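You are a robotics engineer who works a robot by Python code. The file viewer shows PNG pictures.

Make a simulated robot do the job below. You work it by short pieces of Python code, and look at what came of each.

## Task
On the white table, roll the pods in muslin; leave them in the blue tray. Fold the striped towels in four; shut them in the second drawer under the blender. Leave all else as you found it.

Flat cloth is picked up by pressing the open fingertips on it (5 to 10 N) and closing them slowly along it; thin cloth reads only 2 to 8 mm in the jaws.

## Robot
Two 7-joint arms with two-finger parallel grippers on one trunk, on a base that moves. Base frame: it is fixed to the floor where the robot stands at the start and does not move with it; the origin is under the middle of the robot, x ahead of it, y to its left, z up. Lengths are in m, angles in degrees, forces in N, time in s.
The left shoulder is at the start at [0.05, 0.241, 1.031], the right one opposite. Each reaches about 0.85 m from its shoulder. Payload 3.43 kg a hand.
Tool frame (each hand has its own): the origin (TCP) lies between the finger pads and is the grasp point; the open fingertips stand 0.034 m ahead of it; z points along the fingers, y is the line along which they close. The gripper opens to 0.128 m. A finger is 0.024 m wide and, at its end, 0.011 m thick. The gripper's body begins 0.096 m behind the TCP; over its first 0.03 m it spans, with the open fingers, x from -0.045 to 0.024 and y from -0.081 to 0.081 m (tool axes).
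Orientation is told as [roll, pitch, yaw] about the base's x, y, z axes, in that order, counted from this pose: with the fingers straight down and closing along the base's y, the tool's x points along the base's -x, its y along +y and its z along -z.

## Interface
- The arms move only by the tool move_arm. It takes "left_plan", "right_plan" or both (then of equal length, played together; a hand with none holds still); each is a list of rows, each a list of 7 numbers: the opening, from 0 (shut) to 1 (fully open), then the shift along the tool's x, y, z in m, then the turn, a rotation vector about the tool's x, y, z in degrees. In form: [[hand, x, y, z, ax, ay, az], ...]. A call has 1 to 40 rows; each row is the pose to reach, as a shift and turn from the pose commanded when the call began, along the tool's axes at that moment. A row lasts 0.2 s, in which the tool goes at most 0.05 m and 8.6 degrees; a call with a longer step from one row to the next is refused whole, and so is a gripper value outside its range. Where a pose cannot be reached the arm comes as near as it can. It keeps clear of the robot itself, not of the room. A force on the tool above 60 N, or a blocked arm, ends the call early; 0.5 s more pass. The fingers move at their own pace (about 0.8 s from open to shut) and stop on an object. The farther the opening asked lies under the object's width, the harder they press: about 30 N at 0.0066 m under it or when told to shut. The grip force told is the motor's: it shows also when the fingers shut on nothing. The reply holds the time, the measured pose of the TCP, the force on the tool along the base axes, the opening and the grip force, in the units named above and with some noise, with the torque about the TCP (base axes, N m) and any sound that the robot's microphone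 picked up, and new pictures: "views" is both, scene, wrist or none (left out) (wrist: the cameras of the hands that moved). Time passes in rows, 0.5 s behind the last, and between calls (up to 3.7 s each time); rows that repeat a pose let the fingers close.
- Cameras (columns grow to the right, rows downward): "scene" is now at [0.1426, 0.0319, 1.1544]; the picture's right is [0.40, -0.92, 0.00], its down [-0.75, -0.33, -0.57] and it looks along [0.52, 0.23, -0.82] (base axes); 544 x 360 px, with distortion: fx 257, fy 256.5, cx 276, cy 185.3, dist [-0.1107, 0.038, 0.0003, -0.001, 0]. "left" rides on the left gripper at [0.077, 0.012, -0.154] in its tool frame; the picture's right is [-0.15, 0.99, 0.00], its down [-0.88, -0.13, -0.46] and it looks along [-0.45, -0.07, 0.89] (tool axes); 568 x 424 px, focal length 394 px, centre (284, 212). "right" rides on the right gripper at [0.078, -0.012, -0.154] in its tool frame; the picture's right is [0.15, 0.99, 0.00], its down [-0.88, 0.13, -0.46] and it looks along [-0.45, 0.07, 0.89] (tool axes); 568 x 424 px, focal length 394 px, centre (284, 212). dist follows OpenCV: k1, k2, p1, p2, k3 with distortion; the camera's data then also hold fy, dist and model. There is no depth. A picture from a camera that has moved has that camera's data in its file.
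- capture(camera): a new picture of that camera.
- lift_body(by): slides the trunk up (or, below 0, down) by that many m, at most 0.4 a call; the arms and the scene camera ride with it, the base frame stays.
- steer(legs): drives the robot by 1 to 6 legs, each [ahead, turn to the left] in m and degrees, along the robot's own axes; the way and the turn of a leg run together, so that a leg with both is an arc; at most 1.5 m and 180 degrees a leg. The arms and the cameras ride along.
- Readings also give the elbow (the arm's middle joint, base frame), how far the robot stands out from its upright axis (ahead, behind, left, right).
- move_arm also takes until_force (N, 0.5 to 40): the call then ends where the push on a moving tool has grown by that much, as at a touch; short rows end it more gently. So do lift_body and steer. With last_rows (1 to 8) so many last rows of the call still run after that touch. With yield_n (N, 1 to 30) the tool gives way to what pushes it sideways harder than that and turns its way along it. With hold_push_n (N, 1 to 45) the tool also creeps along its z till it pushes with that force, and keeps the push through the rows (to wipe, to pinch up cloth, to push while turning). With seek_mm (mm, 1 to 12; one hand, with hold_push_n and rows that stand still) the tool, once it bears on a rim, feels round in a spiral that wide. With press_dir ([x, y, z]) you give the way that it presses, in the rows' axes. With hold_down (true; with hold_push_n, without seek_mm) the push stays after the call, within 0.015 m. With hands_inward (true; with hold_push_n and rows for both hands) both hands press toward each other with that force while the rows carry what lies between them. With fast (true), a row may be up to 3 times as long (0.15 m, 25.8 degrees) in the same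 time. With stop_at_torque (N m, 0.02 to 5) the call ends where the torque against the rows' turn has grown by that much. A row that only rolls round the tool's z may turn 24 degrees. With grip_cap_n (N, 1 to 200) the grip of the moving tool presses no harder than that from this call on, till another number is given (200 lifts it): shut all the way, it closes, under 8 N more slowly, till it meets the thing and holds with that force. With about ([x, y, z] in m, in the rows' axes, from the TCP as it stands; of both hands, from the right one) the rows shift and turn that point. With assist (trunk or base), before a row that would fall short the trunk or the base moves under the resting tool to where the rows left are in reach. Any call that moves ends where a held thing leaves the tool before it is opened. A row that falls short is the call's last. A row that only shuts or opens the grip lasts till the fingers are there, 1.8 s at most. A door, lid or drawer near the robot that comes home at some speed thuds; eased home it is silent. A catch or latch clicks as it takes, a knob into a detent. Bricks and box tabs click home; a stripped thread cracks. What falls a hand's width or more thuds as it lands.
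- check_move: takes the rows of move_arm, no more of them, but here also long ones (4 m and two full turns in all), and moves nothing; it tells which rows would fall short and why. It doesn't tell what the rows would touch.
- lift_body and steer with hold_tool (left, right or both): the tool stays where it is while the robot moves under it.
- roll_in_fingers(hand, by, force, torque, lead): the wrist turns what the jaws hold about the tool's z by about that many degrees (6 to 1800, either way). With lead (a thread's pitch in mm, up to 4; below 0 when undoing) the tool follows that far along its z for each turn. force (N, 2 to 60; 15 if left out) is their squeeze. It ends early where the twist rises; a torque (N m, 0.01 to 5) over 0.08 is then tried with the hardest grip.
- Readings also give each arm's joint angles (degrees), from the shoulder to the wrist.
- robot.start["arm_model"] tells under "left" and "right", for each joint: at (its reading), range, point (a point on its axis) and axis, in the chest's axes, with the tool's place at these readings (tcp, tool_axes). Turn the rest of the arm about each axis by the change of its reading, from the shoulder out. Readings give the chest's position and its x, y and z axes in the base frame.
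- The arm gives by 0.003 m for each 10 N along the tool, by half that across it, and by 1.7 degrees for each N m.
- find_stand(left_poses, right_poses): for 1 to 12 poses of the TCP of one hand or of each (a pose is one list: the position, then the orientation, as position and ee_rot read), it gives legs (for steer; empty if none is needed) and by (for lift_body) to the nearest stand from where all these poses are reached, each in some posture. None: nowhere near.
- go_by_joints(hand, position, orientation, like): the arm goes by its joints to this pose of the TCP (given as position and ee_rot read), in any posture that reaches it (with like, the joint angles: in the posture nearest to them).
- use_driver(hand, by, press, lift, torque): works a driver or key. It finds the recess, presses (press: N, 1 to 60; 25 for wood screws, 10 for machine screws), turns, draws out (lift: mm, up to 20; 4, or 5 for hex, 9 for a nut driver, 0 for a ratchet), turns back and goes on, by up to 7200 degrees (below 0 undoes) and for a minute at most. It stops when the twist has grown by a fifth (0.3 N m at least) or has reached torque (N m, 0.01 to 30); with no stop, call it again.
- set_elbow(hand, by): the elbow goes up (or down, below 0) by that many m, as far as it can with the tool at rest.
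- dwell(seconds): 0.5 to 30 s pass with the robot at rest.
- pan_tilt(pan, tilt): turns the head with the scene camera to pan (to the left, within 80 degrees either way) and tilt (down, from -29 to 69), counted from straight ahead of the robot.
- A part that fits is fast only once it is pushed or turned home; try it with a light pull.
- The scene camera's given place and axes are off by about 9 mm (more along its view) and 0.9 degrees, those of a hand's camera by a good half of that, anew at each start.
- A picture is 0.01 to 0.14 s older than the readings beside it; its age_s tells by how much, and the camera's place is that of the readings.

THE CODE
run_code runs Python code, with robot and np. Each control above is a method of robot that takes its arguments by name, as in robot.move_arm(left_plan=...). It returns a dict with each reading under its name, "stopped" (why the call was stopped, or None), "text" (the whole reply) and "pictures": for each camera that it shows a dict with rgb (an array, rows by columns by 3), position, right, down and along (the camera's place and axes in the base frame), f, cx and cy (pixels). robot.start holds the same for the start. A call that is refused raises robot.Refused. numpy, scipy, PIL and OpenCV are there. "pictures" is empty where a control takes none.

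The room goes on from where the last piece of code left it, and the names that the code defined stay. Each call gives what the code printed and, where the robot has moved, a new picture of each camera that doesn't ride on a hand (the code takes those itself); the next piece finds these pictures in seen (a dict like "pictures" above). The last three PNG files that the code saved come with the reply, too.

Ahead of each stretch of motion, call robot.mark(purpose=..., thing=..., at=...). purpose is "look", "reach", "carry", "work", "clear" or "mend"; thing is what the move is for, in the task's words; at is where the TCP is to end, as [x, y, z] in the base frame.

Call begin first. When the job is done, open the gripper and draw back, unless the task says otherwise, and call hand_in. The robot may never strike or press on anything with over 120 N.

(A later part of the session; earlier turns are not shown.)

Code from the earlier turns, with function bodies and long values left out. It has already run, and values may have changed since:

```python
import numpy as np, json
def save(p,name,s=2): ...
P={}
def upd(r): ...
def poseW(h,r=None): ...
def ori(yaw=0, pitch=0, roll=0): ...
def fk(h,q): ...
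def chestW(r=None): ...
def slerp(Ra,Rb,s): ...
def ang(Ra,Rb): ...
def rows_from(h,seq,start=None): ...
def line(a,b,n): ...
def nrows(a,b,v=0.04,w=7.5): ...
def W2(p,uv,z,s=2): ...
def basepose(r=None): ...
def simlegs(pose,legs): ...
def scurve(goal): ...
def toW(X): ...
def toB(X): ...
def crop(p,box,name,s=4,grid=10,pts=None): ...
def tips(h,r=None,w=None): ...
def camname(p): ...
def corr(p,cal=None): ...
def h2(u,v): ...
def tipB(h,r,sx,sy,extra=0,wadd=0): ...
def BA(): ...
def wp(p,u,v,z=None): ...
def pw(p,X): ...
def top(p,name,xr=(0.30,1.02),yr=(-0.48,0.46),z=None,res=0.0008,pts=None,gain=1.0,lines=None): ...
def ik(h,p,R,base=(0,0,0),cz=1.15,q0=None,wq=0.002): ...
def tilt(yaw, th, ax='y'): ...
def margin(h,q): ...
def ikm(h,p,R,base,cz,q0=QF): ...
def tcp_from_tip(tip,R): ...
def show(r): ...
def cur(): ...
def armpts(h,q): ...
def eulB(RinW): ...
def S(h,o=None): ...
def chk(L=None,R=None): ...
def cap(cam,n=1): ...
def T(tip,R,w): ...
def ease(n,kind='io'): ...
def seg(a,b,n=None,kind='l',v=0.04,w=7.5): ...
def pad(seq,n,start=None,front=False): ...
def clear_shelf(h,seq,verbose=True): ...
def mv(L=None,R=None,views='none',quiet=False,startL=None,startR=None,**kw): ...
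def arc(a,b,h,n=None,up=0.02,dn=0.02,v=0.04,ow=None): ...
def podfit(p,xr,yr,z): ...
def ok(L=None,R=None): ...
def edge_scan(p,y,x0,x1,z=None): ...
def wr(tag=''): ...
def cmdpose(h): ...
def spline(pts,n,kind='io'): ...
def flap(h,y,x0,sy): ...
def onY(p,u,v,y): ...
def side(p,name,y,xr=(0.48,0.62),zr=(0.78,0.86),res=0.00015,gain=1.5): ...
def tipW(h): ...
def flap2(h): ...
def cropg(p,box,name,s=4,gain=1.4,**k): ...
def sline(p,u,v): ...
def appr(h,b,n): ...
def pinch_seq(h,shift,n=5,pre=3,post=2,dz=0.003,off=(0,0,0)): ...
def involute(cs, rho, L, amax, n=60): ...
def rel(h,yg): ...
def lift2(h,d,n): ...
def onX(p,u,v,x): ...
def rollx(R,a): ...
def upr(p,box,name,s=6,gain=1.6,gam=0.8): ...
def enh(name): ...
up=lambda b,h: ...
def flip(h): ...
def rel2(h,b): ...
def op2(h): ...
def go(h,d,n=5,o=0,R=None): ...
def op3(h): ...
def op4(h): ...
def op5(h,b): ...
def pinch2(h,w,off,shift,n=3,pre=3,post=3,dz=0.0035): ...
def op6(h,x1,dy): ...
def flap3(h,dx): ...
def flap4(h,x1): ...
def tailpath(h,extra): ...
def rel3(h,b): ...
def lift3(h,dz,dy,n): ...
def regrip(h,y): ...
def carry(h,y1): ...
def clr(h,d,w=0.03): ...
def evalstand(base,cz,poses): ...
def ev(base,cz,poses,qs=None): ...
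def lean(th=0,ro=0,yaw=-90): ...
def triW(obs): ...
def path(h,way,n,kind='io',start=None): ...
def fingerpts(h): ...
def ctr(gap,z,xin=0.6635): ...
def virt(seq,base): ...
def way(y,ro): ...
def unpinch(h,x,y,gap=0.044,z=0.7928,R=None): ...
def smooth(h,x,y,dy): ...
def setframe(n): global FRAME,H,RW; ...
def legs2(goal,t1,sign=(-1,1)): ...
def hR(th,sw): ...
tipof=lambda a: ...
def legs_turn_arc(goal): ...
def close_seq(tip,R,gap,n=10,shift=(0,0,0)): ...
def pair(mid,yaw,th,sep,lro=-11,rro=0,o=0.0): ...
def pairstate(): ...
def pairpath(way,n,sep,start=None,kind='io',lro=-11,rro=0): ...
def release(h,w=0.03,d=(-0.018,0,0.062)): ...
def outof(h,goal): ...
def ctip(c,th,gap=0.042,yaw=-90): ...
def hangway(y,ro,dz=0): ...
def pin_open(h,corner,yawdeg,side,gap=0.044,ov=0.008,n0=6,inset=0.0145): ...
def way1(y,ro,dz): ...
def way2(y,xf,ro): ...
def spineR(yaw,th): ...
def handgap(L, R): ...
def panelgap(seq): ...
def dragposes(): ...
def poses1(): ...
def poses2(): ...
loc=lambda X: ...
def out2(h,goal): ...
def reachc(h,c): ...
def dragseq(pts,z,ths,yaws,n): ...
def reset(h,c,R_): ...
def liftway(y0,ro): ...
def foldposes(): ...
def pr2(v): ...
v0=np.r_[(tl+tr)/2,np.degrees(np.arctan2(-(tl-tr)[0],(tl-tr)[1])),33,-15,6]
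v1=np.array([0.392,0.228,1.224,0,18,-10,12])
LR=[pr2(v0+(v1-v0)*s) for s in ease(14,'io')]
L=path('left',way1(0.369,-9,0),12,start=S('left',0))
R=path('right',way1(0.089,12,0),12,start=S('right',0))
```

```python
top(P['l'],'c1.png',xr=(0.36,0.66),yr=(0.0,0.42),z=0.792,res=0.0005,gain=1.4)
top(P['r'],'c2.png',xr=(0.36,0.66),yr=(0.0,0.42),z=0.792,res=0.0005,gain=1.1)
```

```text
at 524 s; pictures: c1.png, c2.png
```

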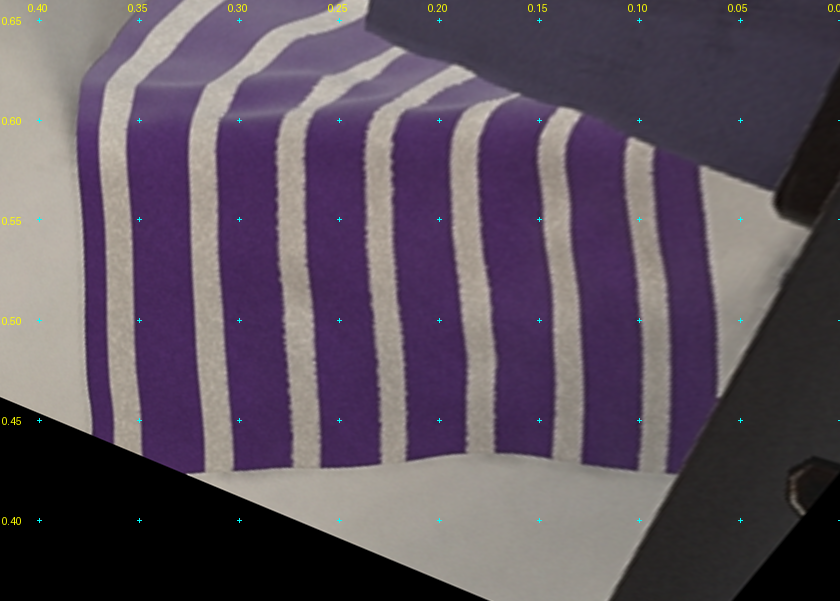

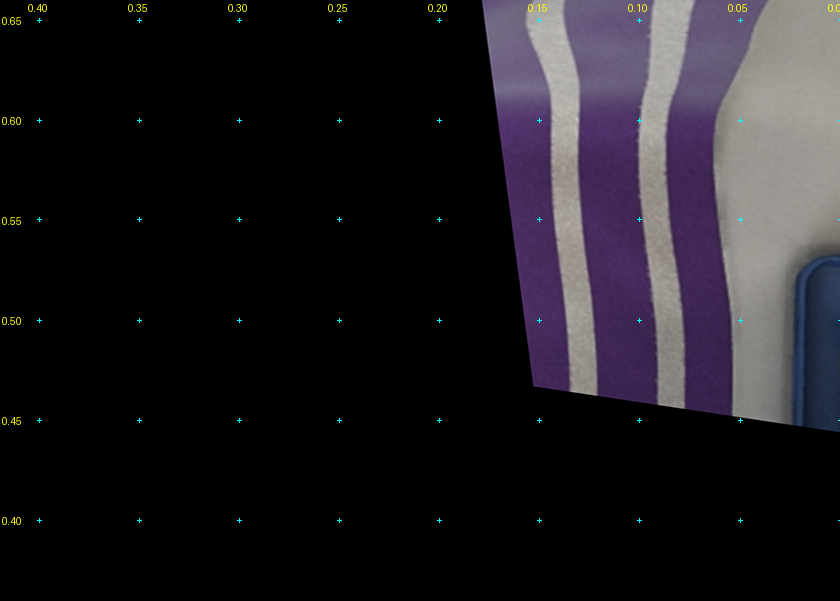

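```python
def way2b(y0,y,xf,ro): return [((0.618,y0+(y-y0)*0.3,0.982),lean(29,ro),0),((0.594,y0+(y-y0)*0.7,0.937),lean(23,ro*0.7),0),((0.526,y,0.875),lean(10,0),0),((xf-0.002,y,0.832),lean(0,0),0),((xf,y,0.801),lean(-2,0),0)]
L=path('left',way2b(0.369,0.3575,0.472,-2),15,start=S('left',0)); R=path('right',way2b(0.088,0.0765,0.472,3),15,start=S('right',0))
clear_shelf('left',L);clear_shelf('right',R); ok(L,R); r=mv(L,R); wr(); P['s']=cap('scene')
top(P['s'],'top.png',xr=(0.33,0.75),yr=(0.0,0.46),gain=1.2,res=0.0005,z=0.794)
```

```text
left shelf clearance 0.023 joint margin 35 ik err 0.0000
right shelf clearance 0.023 joint margin 21 ik err 0.0000
left tcp [0.473  0.3573 0.8358] tip [0.4721 0.3572 0.8018] eul [ -1.5  -0.1 -90.2] w 0.0026 g 30.4 F [0.9 0.4 1.3] q [75, 14, -94, 62, 81, -78, -71]
right tcp [0.4734 0.0767 0.8349] tip [0.4723 0.077  0.8009] eul [ -1.8   0.4 -90. ] w 0.0026 g 30.2 F [ 0.3  0.4 -0.4] q [95, 31, -126, 105, -93, 56, 12]
t 527.1 base [ 0.048  0.006 29.5  ] cz 1.2248 stopped None
["left joints allow a turn about the tool's z of: [100.0, -250.0]", "right joints allow a turn about the tool's z of: [160.0, -180.0]"]
at 527 s; pictures: scene, wr.png, top.png
```

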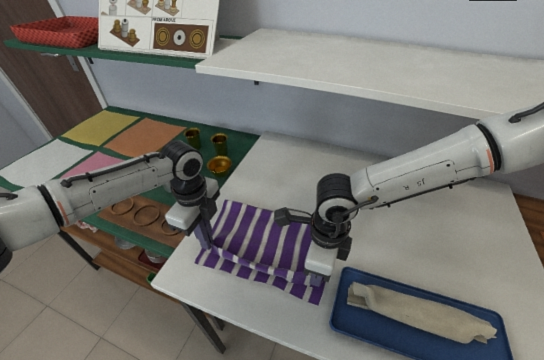

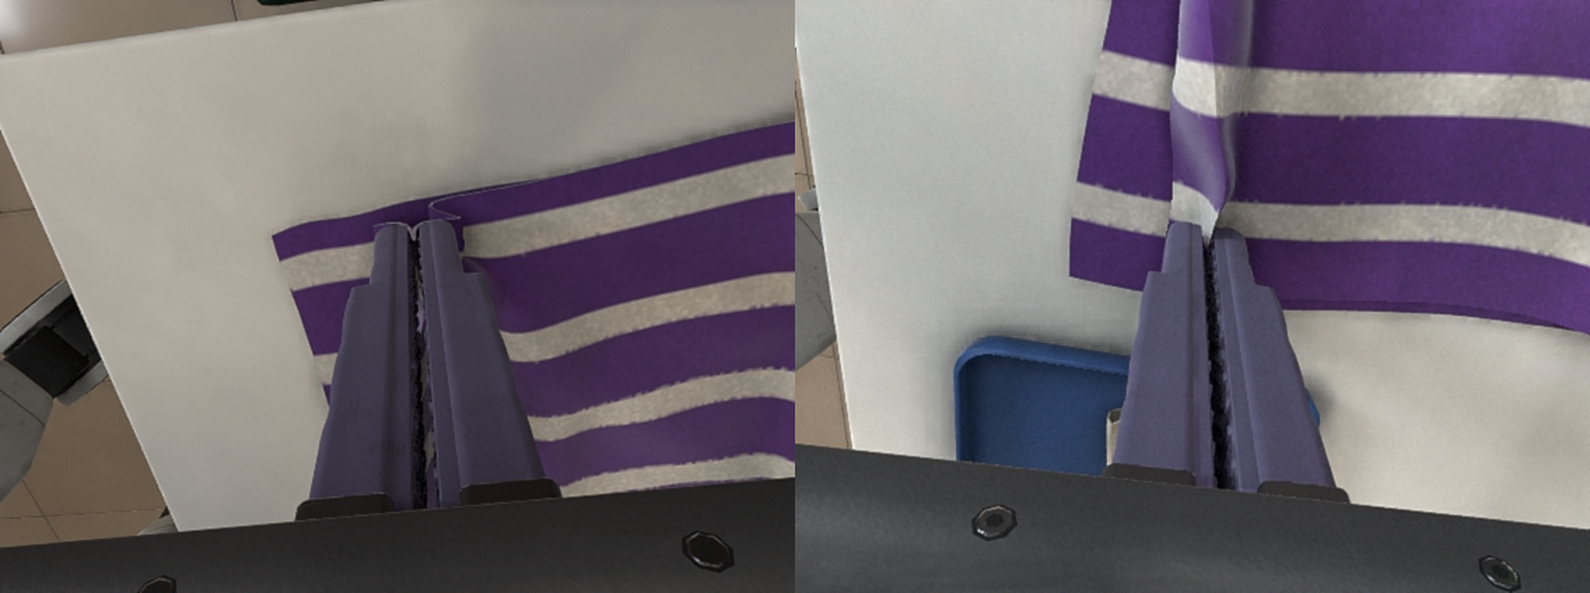

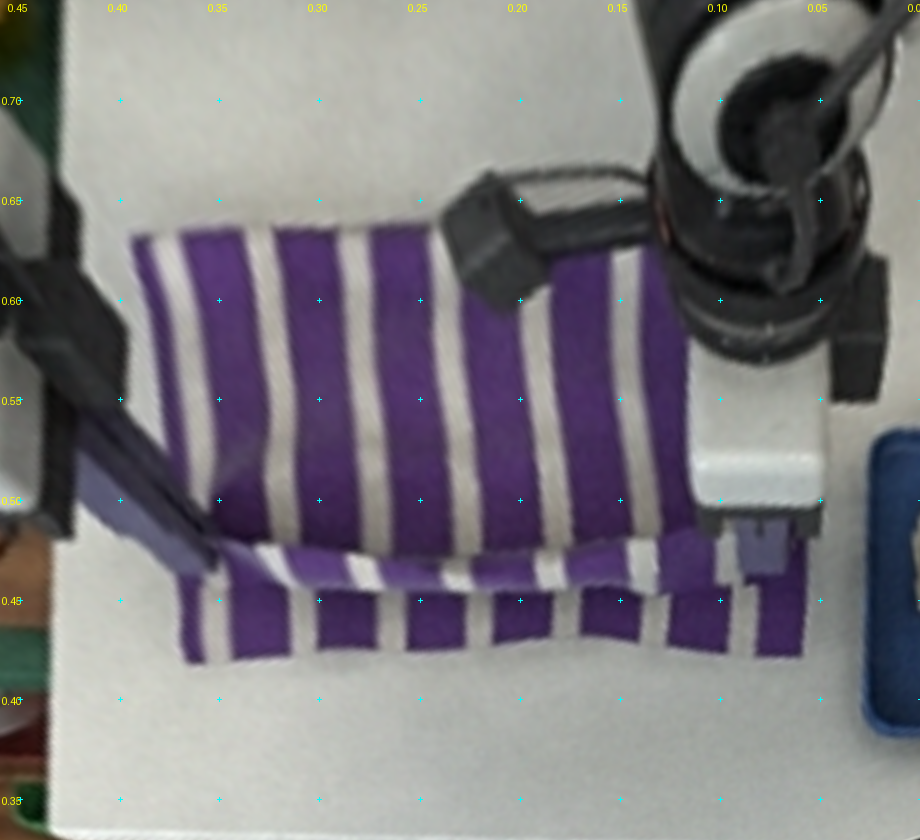

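```python
Ru=lean(-0.7,0)
L=unpinch('left',0.465,0.3575,z=0.7930,R=Ru); R=unpinch('right',0.472,0.0755,z=0.7928,R=Ru)
L[0]=T((0.464,0.3575,0.801),Ru,0)
ok(L,R); r=mv(L,R); wr(); P['s']=cap('scene')
top(P['s'],'top.png',xr=(0.33,0.75),yr=(0.0,0.46),gain=1.2,res=0.0005,z=0.794)
```

```text
left tcp [0.4438 0.3567 0.8572] tip [0.4433 0.3566 0.8232] eul [ -0.9  -0.1 -89.9] w 0.0436 g 0.0 F [-0.2 -0.6 -0.9] q [76, 22, -93, 75, 80, -80, -65]
right tcp [0.451  0.0756 0.8571] tip [0.4506 0.0755 0.8231] eul [ -0.7  -0.1 -90. ] w 0.0446 g 0.0 F [ 2.   0.5 -2.3] q [98, 31, -125, 112, -95, 59, 19]
t 530.8 base [ 0.048  0.005 29.5  ] cz 1.2248 stopped None
["left joints allow a turn about the tool's z of: [100.0, -240.0]", "right joints allow a turn about the tool's z of: [150.0, -190.0]"]
at 531 s; pictures: scene, wr.png, top.png
```

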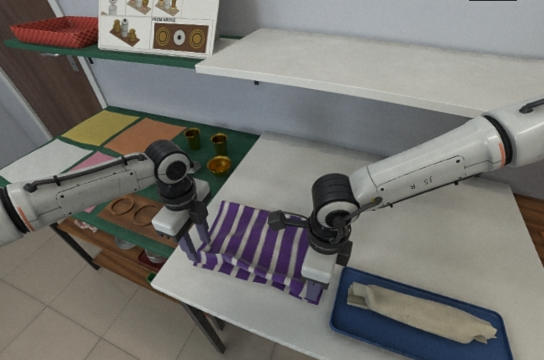

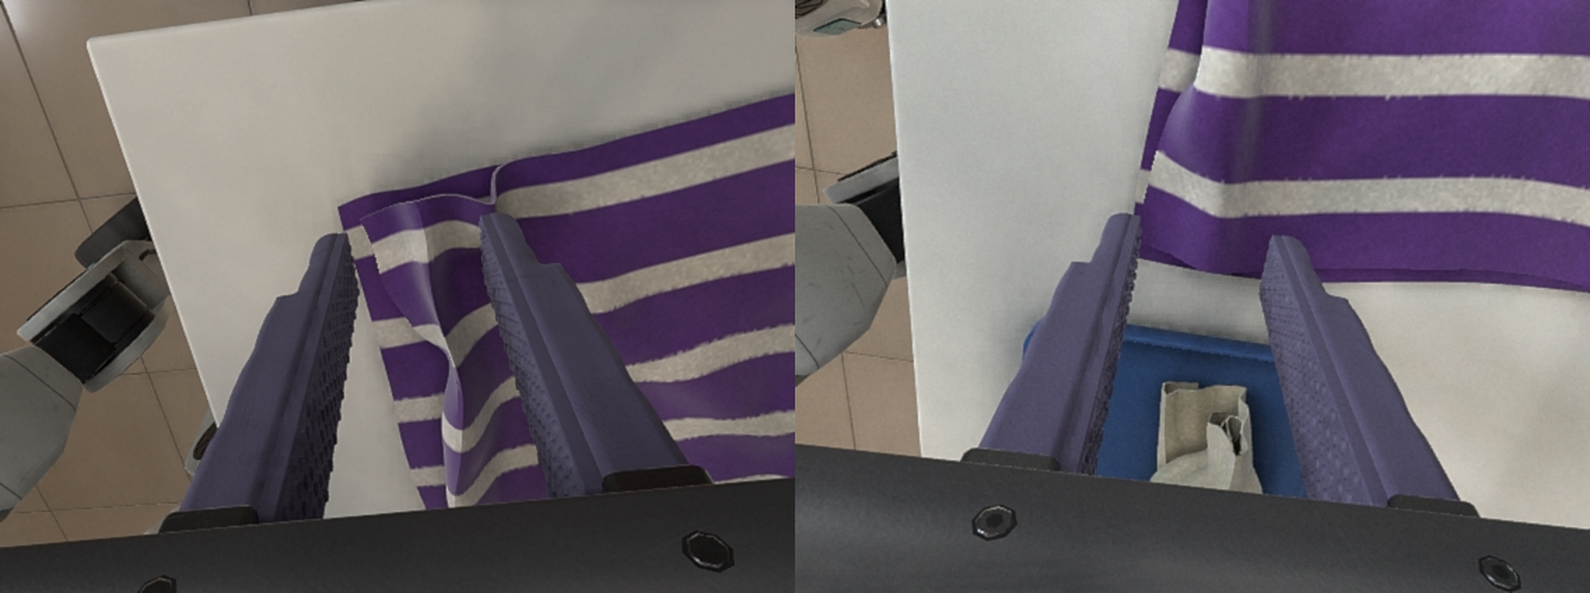

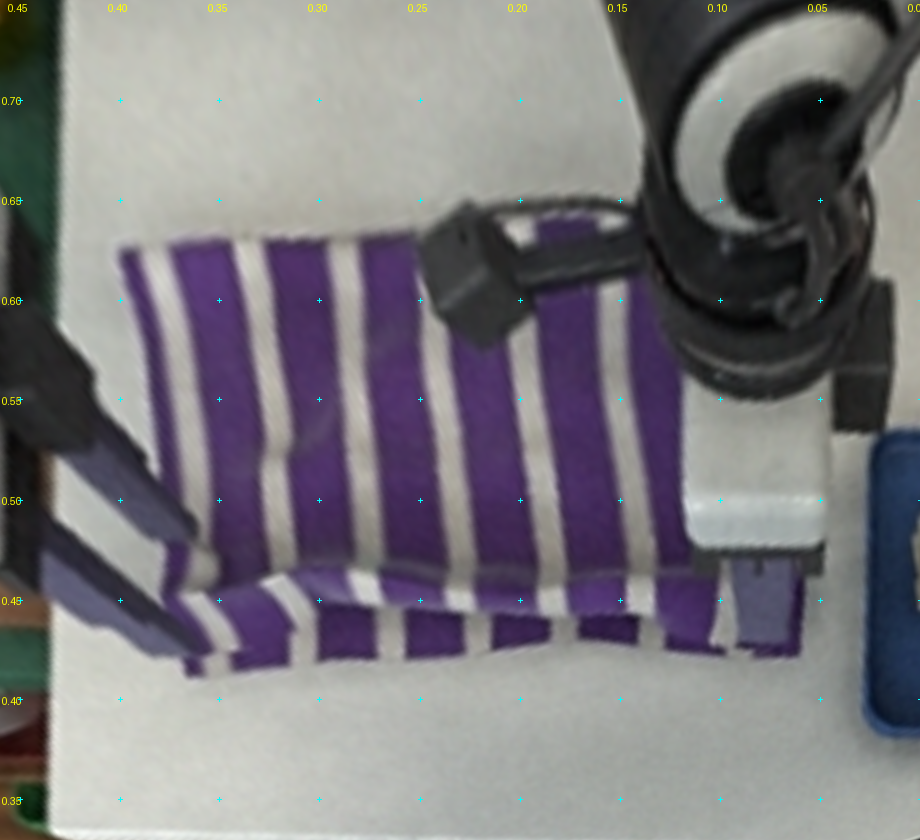

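```python
cropg(P['l'],(220,100,420,380),'c1.png',s=4,gain=1.7)
cropg(P['r'],(220,0,420,230),'c2.png',s=4,gain=1.2)
P['s']=cap('scene',4); cropg(P['s'],(180,220,340,320),'c3.png',s=8,gain=1.3)
```

```text
at 531 s; pictures: c1.png, c2.png, c3.png
```

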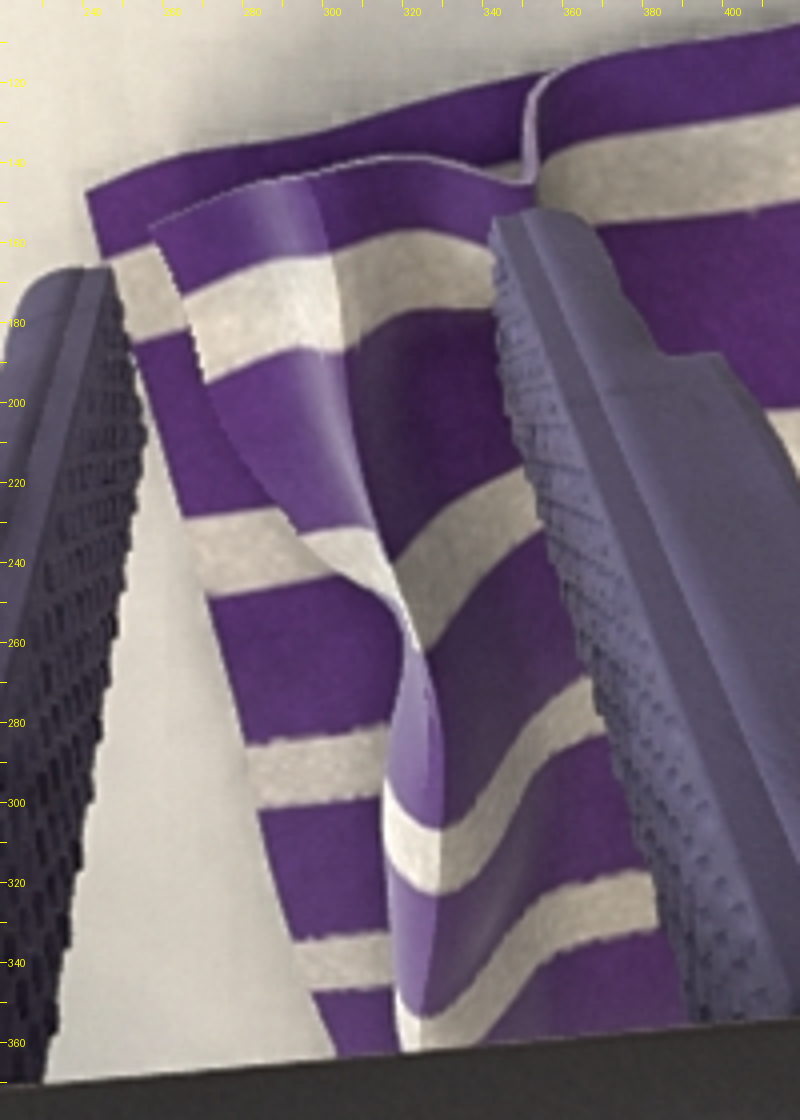

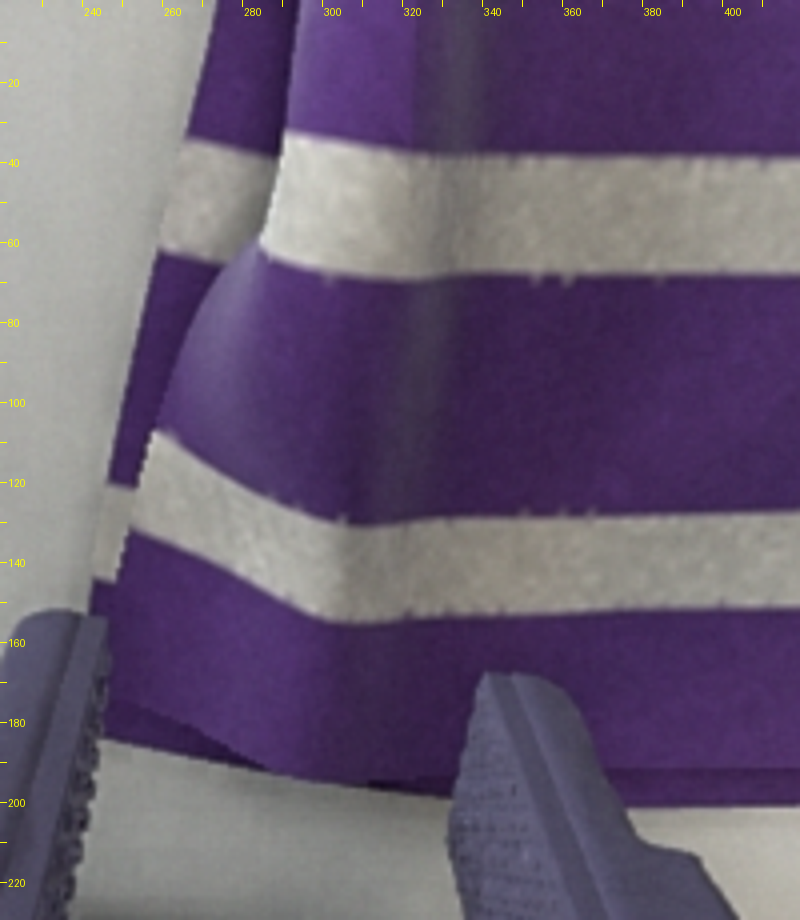

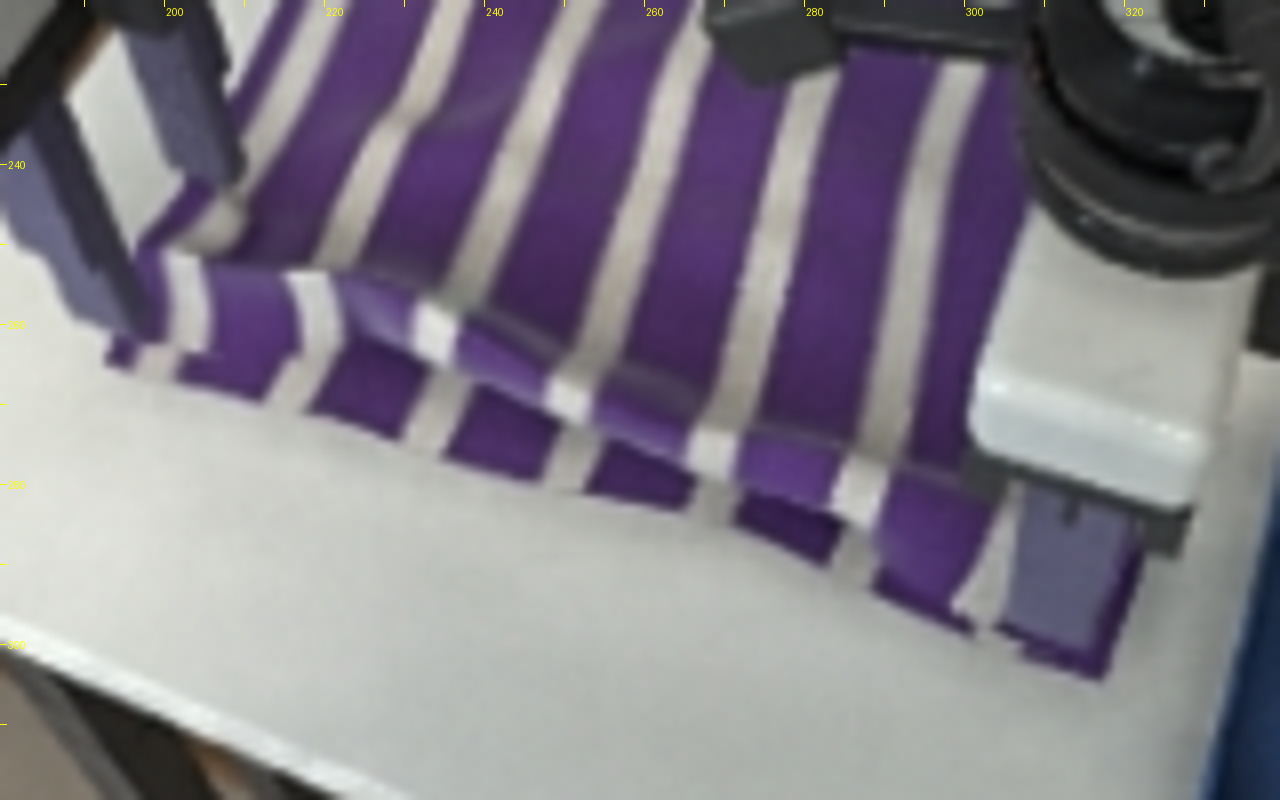

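```python
def prof(pts,y): return np.round([onY(P['l'],220+u/4,100+v/4,y)[[0,2]] for u,v in pts],4).tolist()
for nm,flat,pts in [('s2 right edge',(540,532),[(540,532),(480,575),(450,615),(424,652),(395,600),(360,582),(335,572)]),
  ('s3 left edge',(585,678),[(585,678),(540,700),(505,750),(470,810),(441,830),(410,812),(386,778)]),
  ('s3 right edge',(604,738),[(604,738),(555,760),(520,810),(480,870),(440,894),(405,880),(384,845)]),
  ('s4 left edge',(645,872),[(645,872),(560,895),(510,945),(460,1000),(420,1018),(397,985)])]:
    f=wp(P['l'],220+flat[0]/4,100+flat[1]/4,0.795); print(nm,f.round(4)); print('   ',prof(pts,f[1]-0.002))
for u,v in[(86,192),(150,228),(208,597),(247,745),(295,940)]: print(wp(P['l'],220+u/4,100+v/4,0.793).round(4))
top(P['l'],'c1.png',xr=(0.38,0.66),yr=(0.1,0.42),z=0.795,res=0.0004,gain=1.4)
```

```text
s2 right edge [0.4724 0.3091 0.795 ]
    [[0.4728, 0.7917], [0.4626, 0.802], [0.4573, 0.8117], [0.453, 0.8201], [0.4498, 0.8063], [0.4449, 0.8005], [0.4412, 0.7969]]
s3 left edge [0.4779 0.2816 0.795 ]
    [[0.4783, 0.7923], [0.4705, 0.7969], [0.4637, 0.8083], [0.4571, 0.8211], [0.4526, 0.8248], [0.4485, 0.8203], [0.4454, 0.8122]]
s3 right edge [0.4804 0.2694 0.795 ]
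    [[0.4808, 0.7925], [0.4722, 0.7968], [0.4652, 0.808], [0.4577, 0.8204], [0.4515, 0.8246], [0.4465, 0.8211], [0.4438, 0.8131]]
s4 left edge [0.4862 0.2403 0.795 ]
    [[0.4865, 0.7929], [0.4716, 0.7965], [0.4619, 0.8069], [0.4527, 0.8176], [0.4461, 0.8206], [0.4429, 0.8134]]
[0.4143 0.3696 0.793 ]
[0.4221 0.3634 0.793 ]
[0.4209 0.3026 0.793 ]
[0.4229 0.2734 0.793 ]
[0.4252 0.2299 0.793 ]
at 531 s; pictures: c1.png
```

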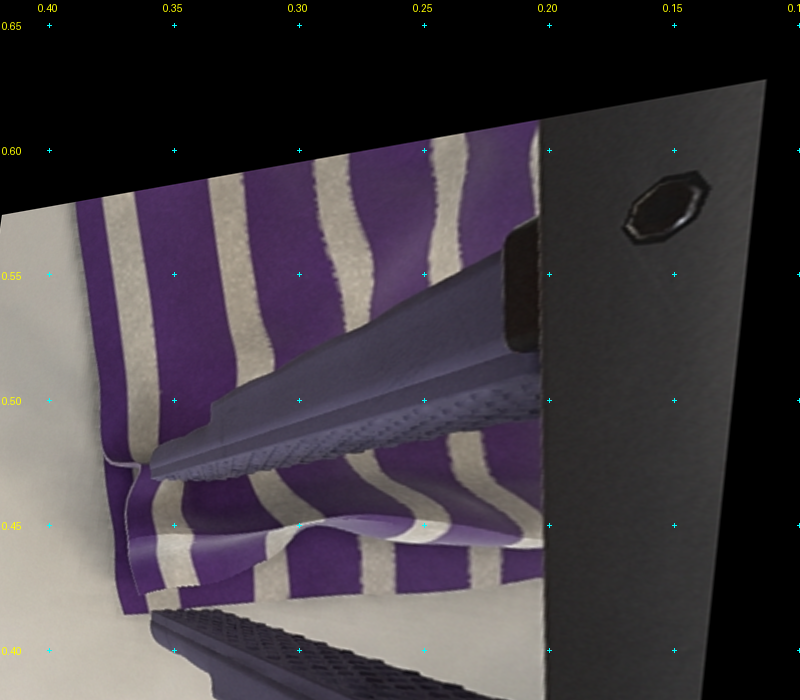

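```python
top(P['r'],'c2.png',xr=(0.38,0.62),yr=(0.0,0.2),z=0.795,res=0.0003,gain=1.2)
for u,v in[(152,430),(112,583),(105,700),(108,745),(275,775)]: print(wp(P['r'],220+u/4,v/4,0.794).round(4))
```

```text
[0.4288 0.103  0.794 ]
[0.4258 0.0814 0.794 ]
[0.4266 0.064  0.794 ]
[0.4278 0.0571 0.794 ]
[0.4524 0.0561 0.794 ]
at 531 s; pictures: c2.png
```

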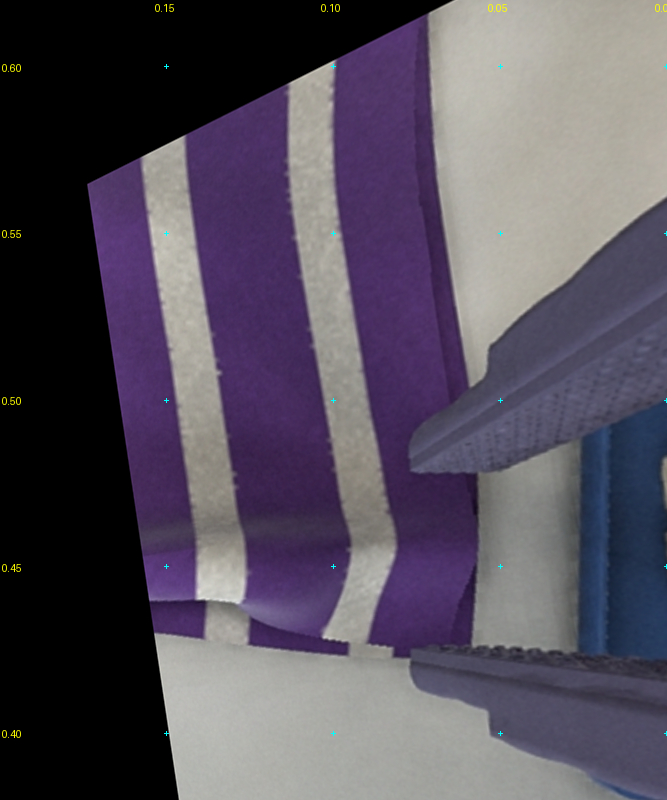

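```python
def span(N,F,z):
    N=np.array(N);F=np.array(F); d=F-N; g=np.linalg.norm(d); c=(N+F)/2
    return T((c[0],c[1],z),lean(0,0,-90+np.degrees(np.arctan2(d[1],d[0]))),g)
NL0,FL0,NL1,FL1=(0.437,0.350),(0.522,0.360),(0.430,0.358),(0.549,0.362)
NR0,FR0,NR1,FR1=(0.438,0.079),(0.540,0.087),(0.435,0.071),(0.549,0.0875)
robot.mark(purpose='mend',thing='smooth the curled hem of the purple striped towel',at=list(toB((0.49,0.08,0.828))))
def hov(h,N,F):
    a=span(N,F,0.818); b=span(N,F,0.7995)
    s=seg(S(h),a,n=4); return s+seg(a,b,n=3,kind='io')
L=hov('left',NL0,FL0); R=hov('right',NR0,FR0); ok(L,R); r=mv(L,R); wr()
```

```text
left tcp [0.4799 0.3551 0.833 ] tip [0.4798 0.3551 0.799 ] eul [ -0.2   0.  -83.1] w 0.0858 g 0.2 F [0.2 1.2 0.6] q [74, 14, -92, 61, 79, -78, -64]
right tcp [0.489  0.083  0.8334] tip [0.4888 0.0829 0.7994] eul [ -0.3  -0.1 -85.4] w 0.1026 g 0.0 F [ 0.8 -0.5 -0.1] q [94, 30, -126, 102, -93, 56, 7]
t 532.6 base [ 0.048  0.005 29.5  ] cz 1.2263 stopped None
["left joints allow a turn about the tool's z of: [100.0, -240.0]", "right joints allow a turn about the tool's z of: [160.0, -180.0]"]
at 533 s; pictures: scene, wr.png
```

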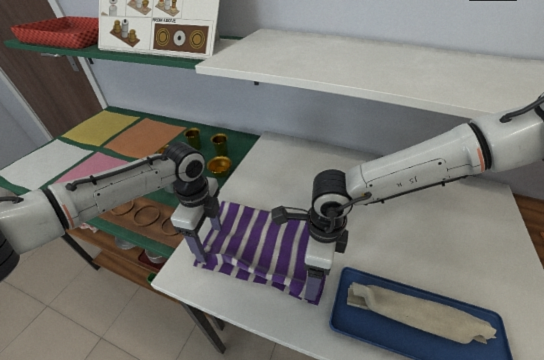

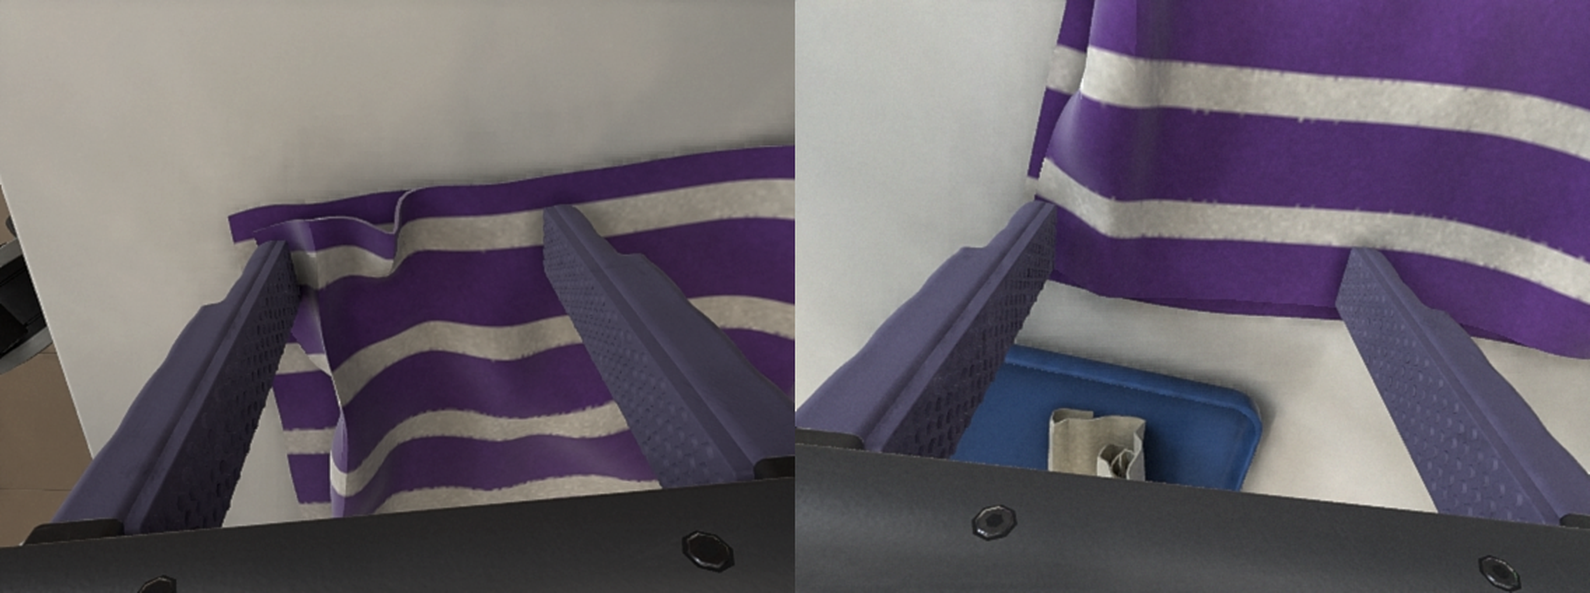

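```python
def spread(N0,F0,N1,F1,z=0.794):
    a=span(N0,F0,z); b=span(N1,F1,z); return [a]*3+seg(a,b,n=8)+[b]*2
L=spread(NL0,FL0,NL1,FL1); R=spread(NR0,FR0,NR1,FR1,0.7935)
ok(L,R); r=mv(L,R,hold_push_n=6); wr(); P['s']=cap('scene')
top(P['s'],'top.png',xr=(0.33,0.75),yr=(0.0,0.46),gain=1.2,res=0.0005,z=0.794)
```

```text
left tcp [0.4895 0.3591 0.8275] tip [0.4896 0.359  0.7935] eul [  0.1  -0.2 -87.9] w 0.1191 g 0.0 F [-1.9 -0.5  4.7] q [73, 12, -92, 56, 79, -77, -72]
right tcp [0.4913 0.0816 0.8267] tip [0.4913 0.0817 0.7927] eul [  0.1   0.2 -82. ] w 0.1139 g 0.1 F [-2.5  1.5  8. ] q [94, 30, -126, 102, -94, 56, 3]
t 535.5 base [ 0.048  0.005 29.5  ] cz 1.2263 stopped None
["left joints allow a turn about the tool's z of: [100.0, -250.0]", "right joints allow a turn about the tool's z of: [170.0, -170.0]"]
at 535 s; pictures: scene, wr.png, top.png
```

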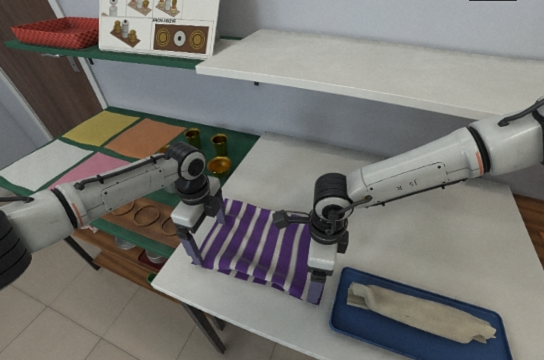

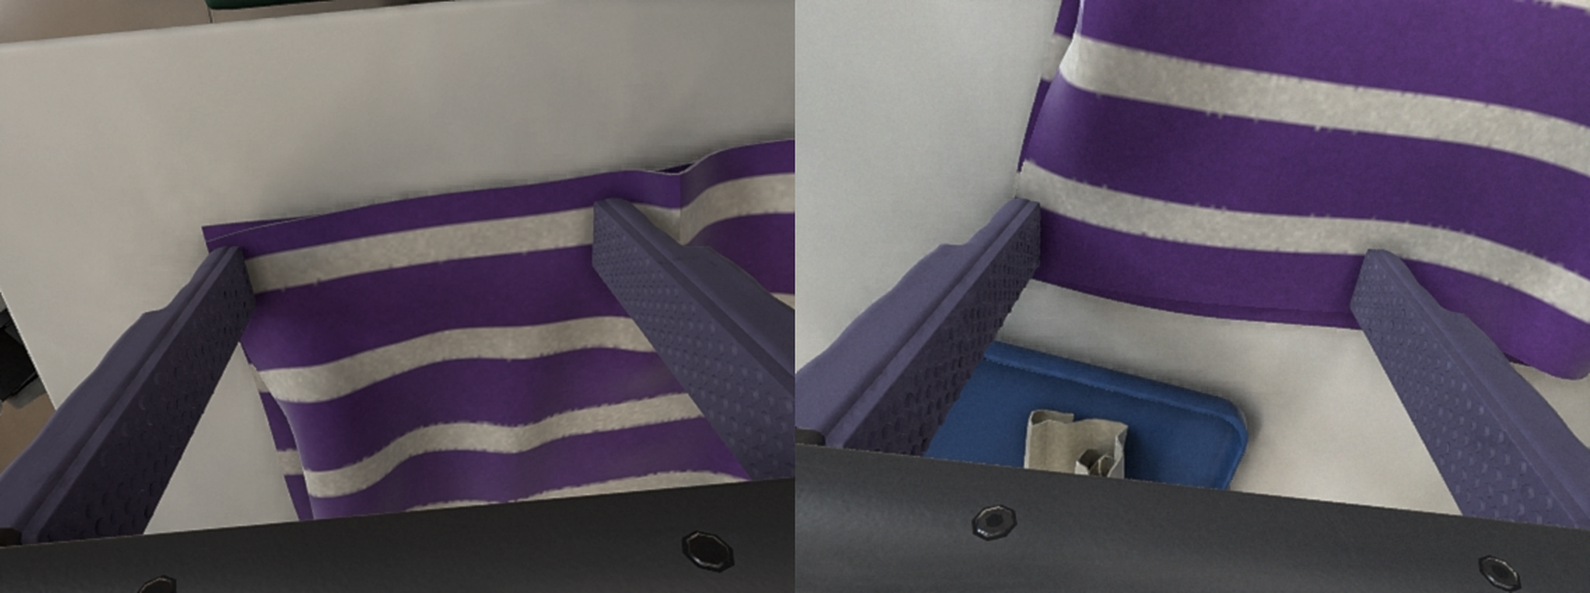

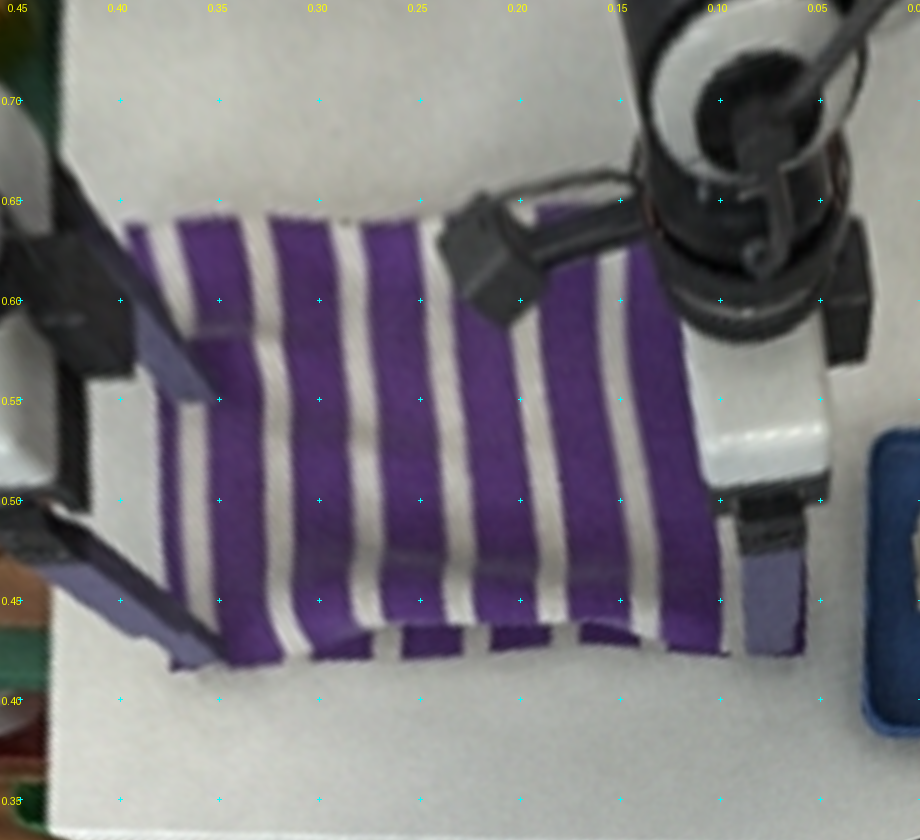

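```python
cropg(P['l'],(130,140,400,380),'c1.png',s=4,gain=1.7)
cropg(P['r'],(130,0,360,230),'c2.png',s=4,gain=1.2)
P['s']=cap('scene',4); cropg(P['s'],(180,220,340,320),'c3.png',s=8,gain=1.3)
```

```text
at 535 s; pictures: c1.png, c2.png, c3.png
```

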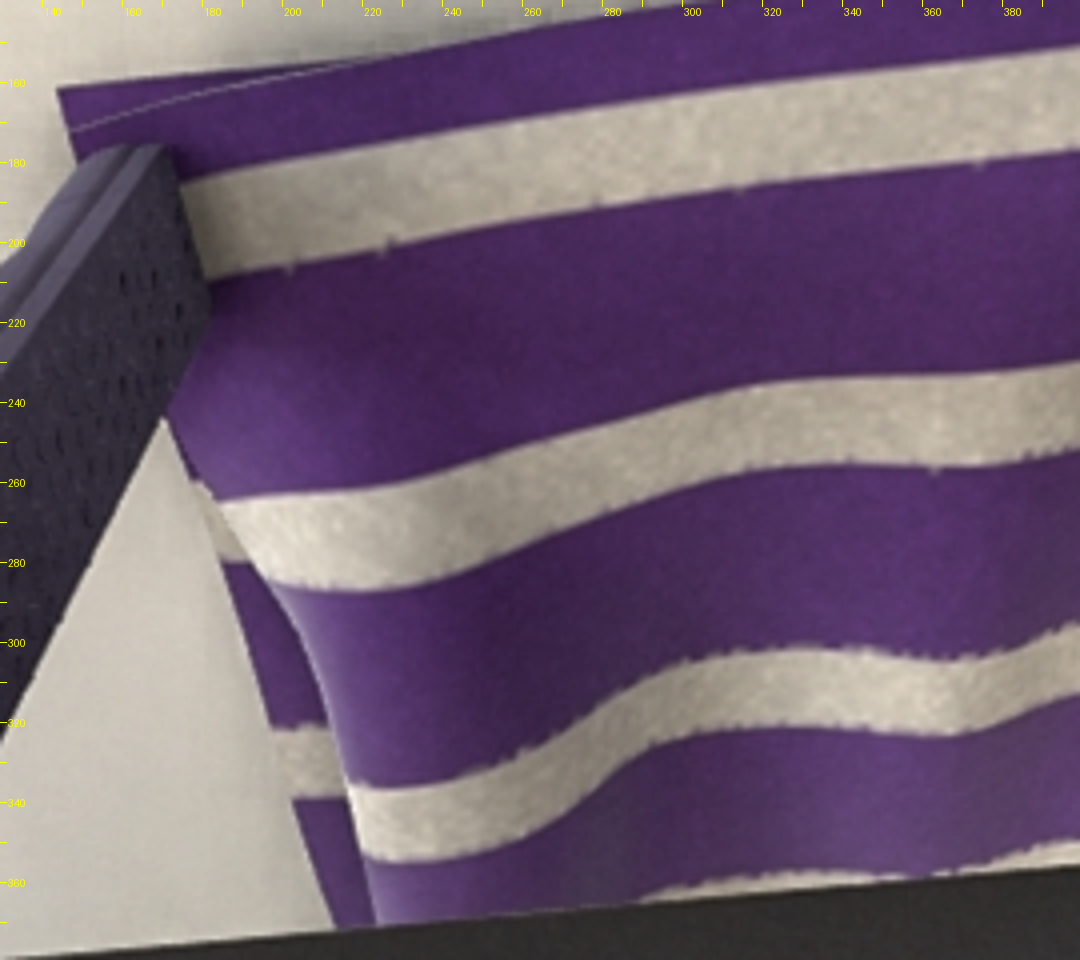

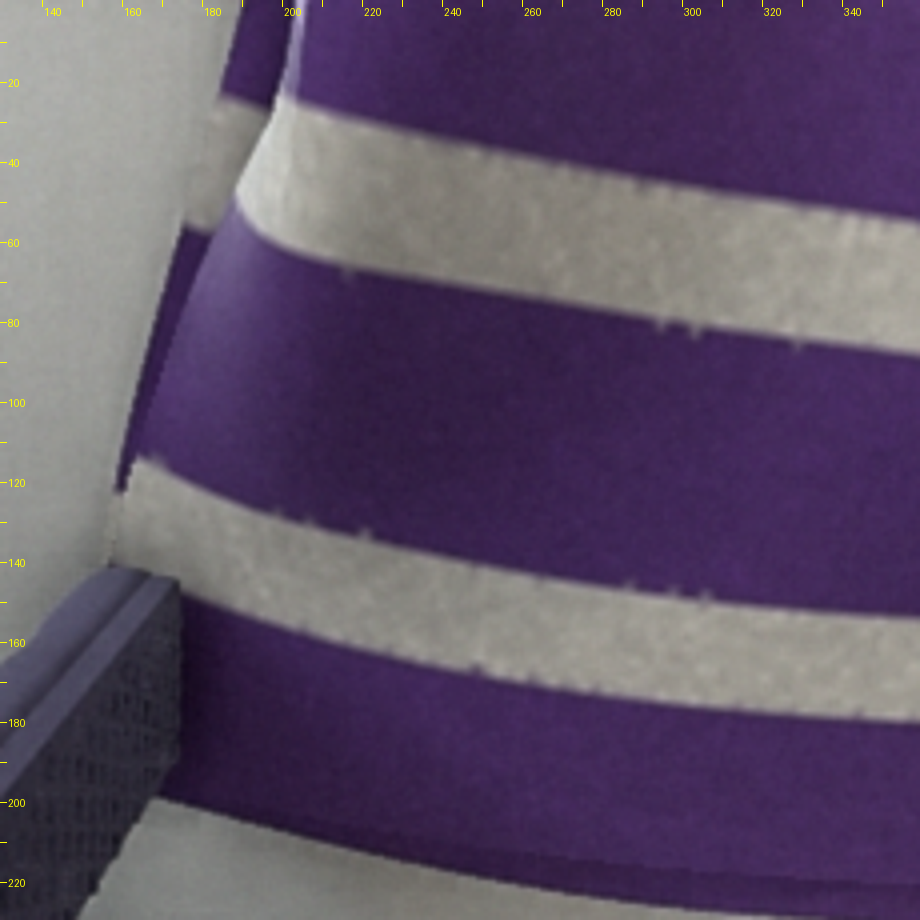

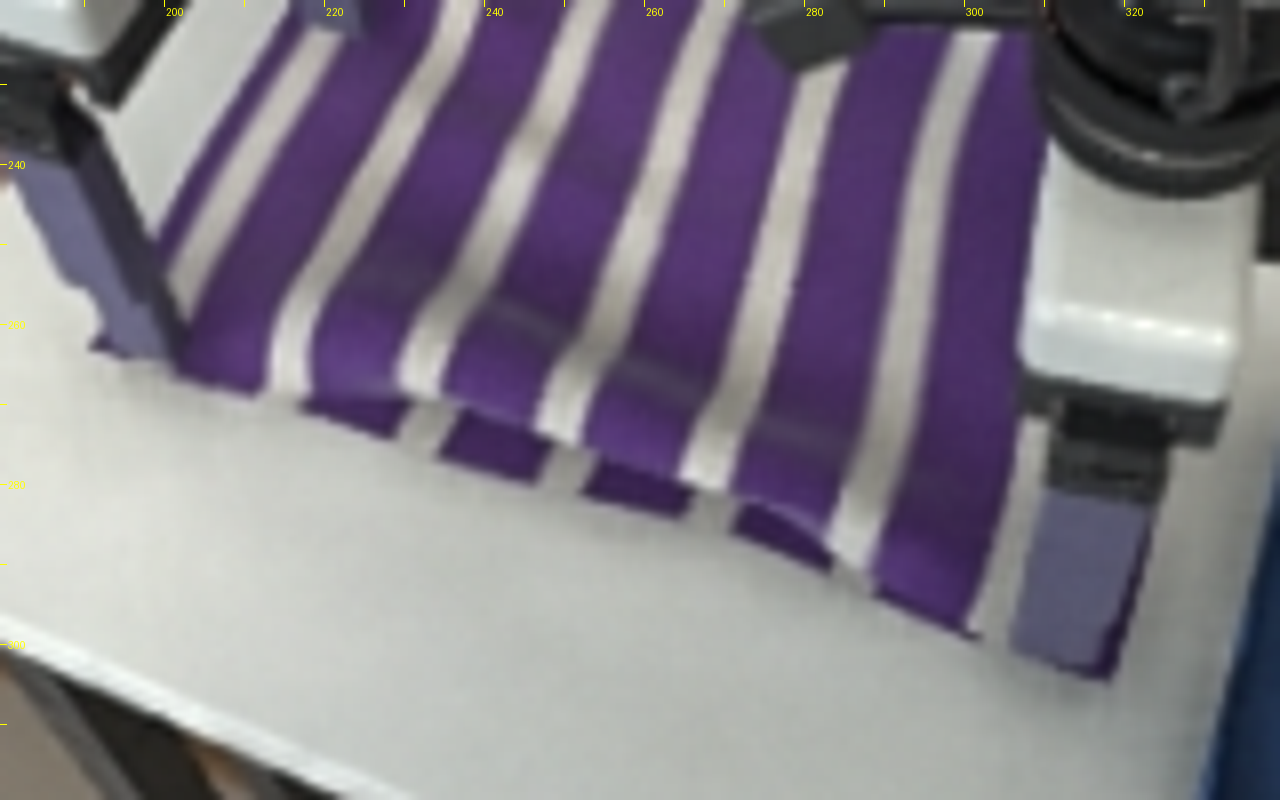

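```python
sl=cmdpose('left'); sr=cmdpose('right')
zl=(sl[0]+sl[1][:,2]*0.034)[2]; zr=(sr[0]+sr[1][:,2]*0.034)[2]; print(zl,zr)
bL=span((0.4265,0.3635),(0.549,0.362),zl); bR=span((0.4315,0.0665),(0.548,0.089),zr)
L=seg((sl[0],sl[1],0.119/0.128),bL,n=5)+[bL]; R=seg((sr[0],sr[1],0.115/0.128),bR,n=5)+[bR]
ok(L,R); r=mv(L,R,startL=sl,startR=sr,hold_push_n=6); wr(); P['s']=cap('scene',3)
top(P['s'],'top.png',xr=(0.33,0.75),yr=(0.0,0.46),gain=1.2,res=0.0005,z=0.794)
```

```text
0.7920897784409979 0.790300999947691
left tcp [0.4885 0.3619 0.8274] tip [0.4885 0.3621 0.7934] eul [  0.    0.3 -90.7] w 0.1221 g 0.0 F [-0.1 -0.9  5.3] q [73, 12, -92, 57, 78, -77, -74]
right tcp [0.4905 0.0784 0.8267] tip [0.4906 0.0786 0.7927] eul [  0.2   0.2 -79.4] w 0.1178 g 0.1 F [0.5 3.9 7. ] q [94, 31, -126, 102, -95, 56, 1]
t 536.9 base [ 0.048  0.005 29.5  ] cz 1.2263 stopped None
["left joints allow a turn about the tool's z of: [90.0, -250.0]", "right joints allow a turn about the tool's z of: [170.0, -170.0]"]
at 537 s; pictures: scene, wr.png, top.png
```

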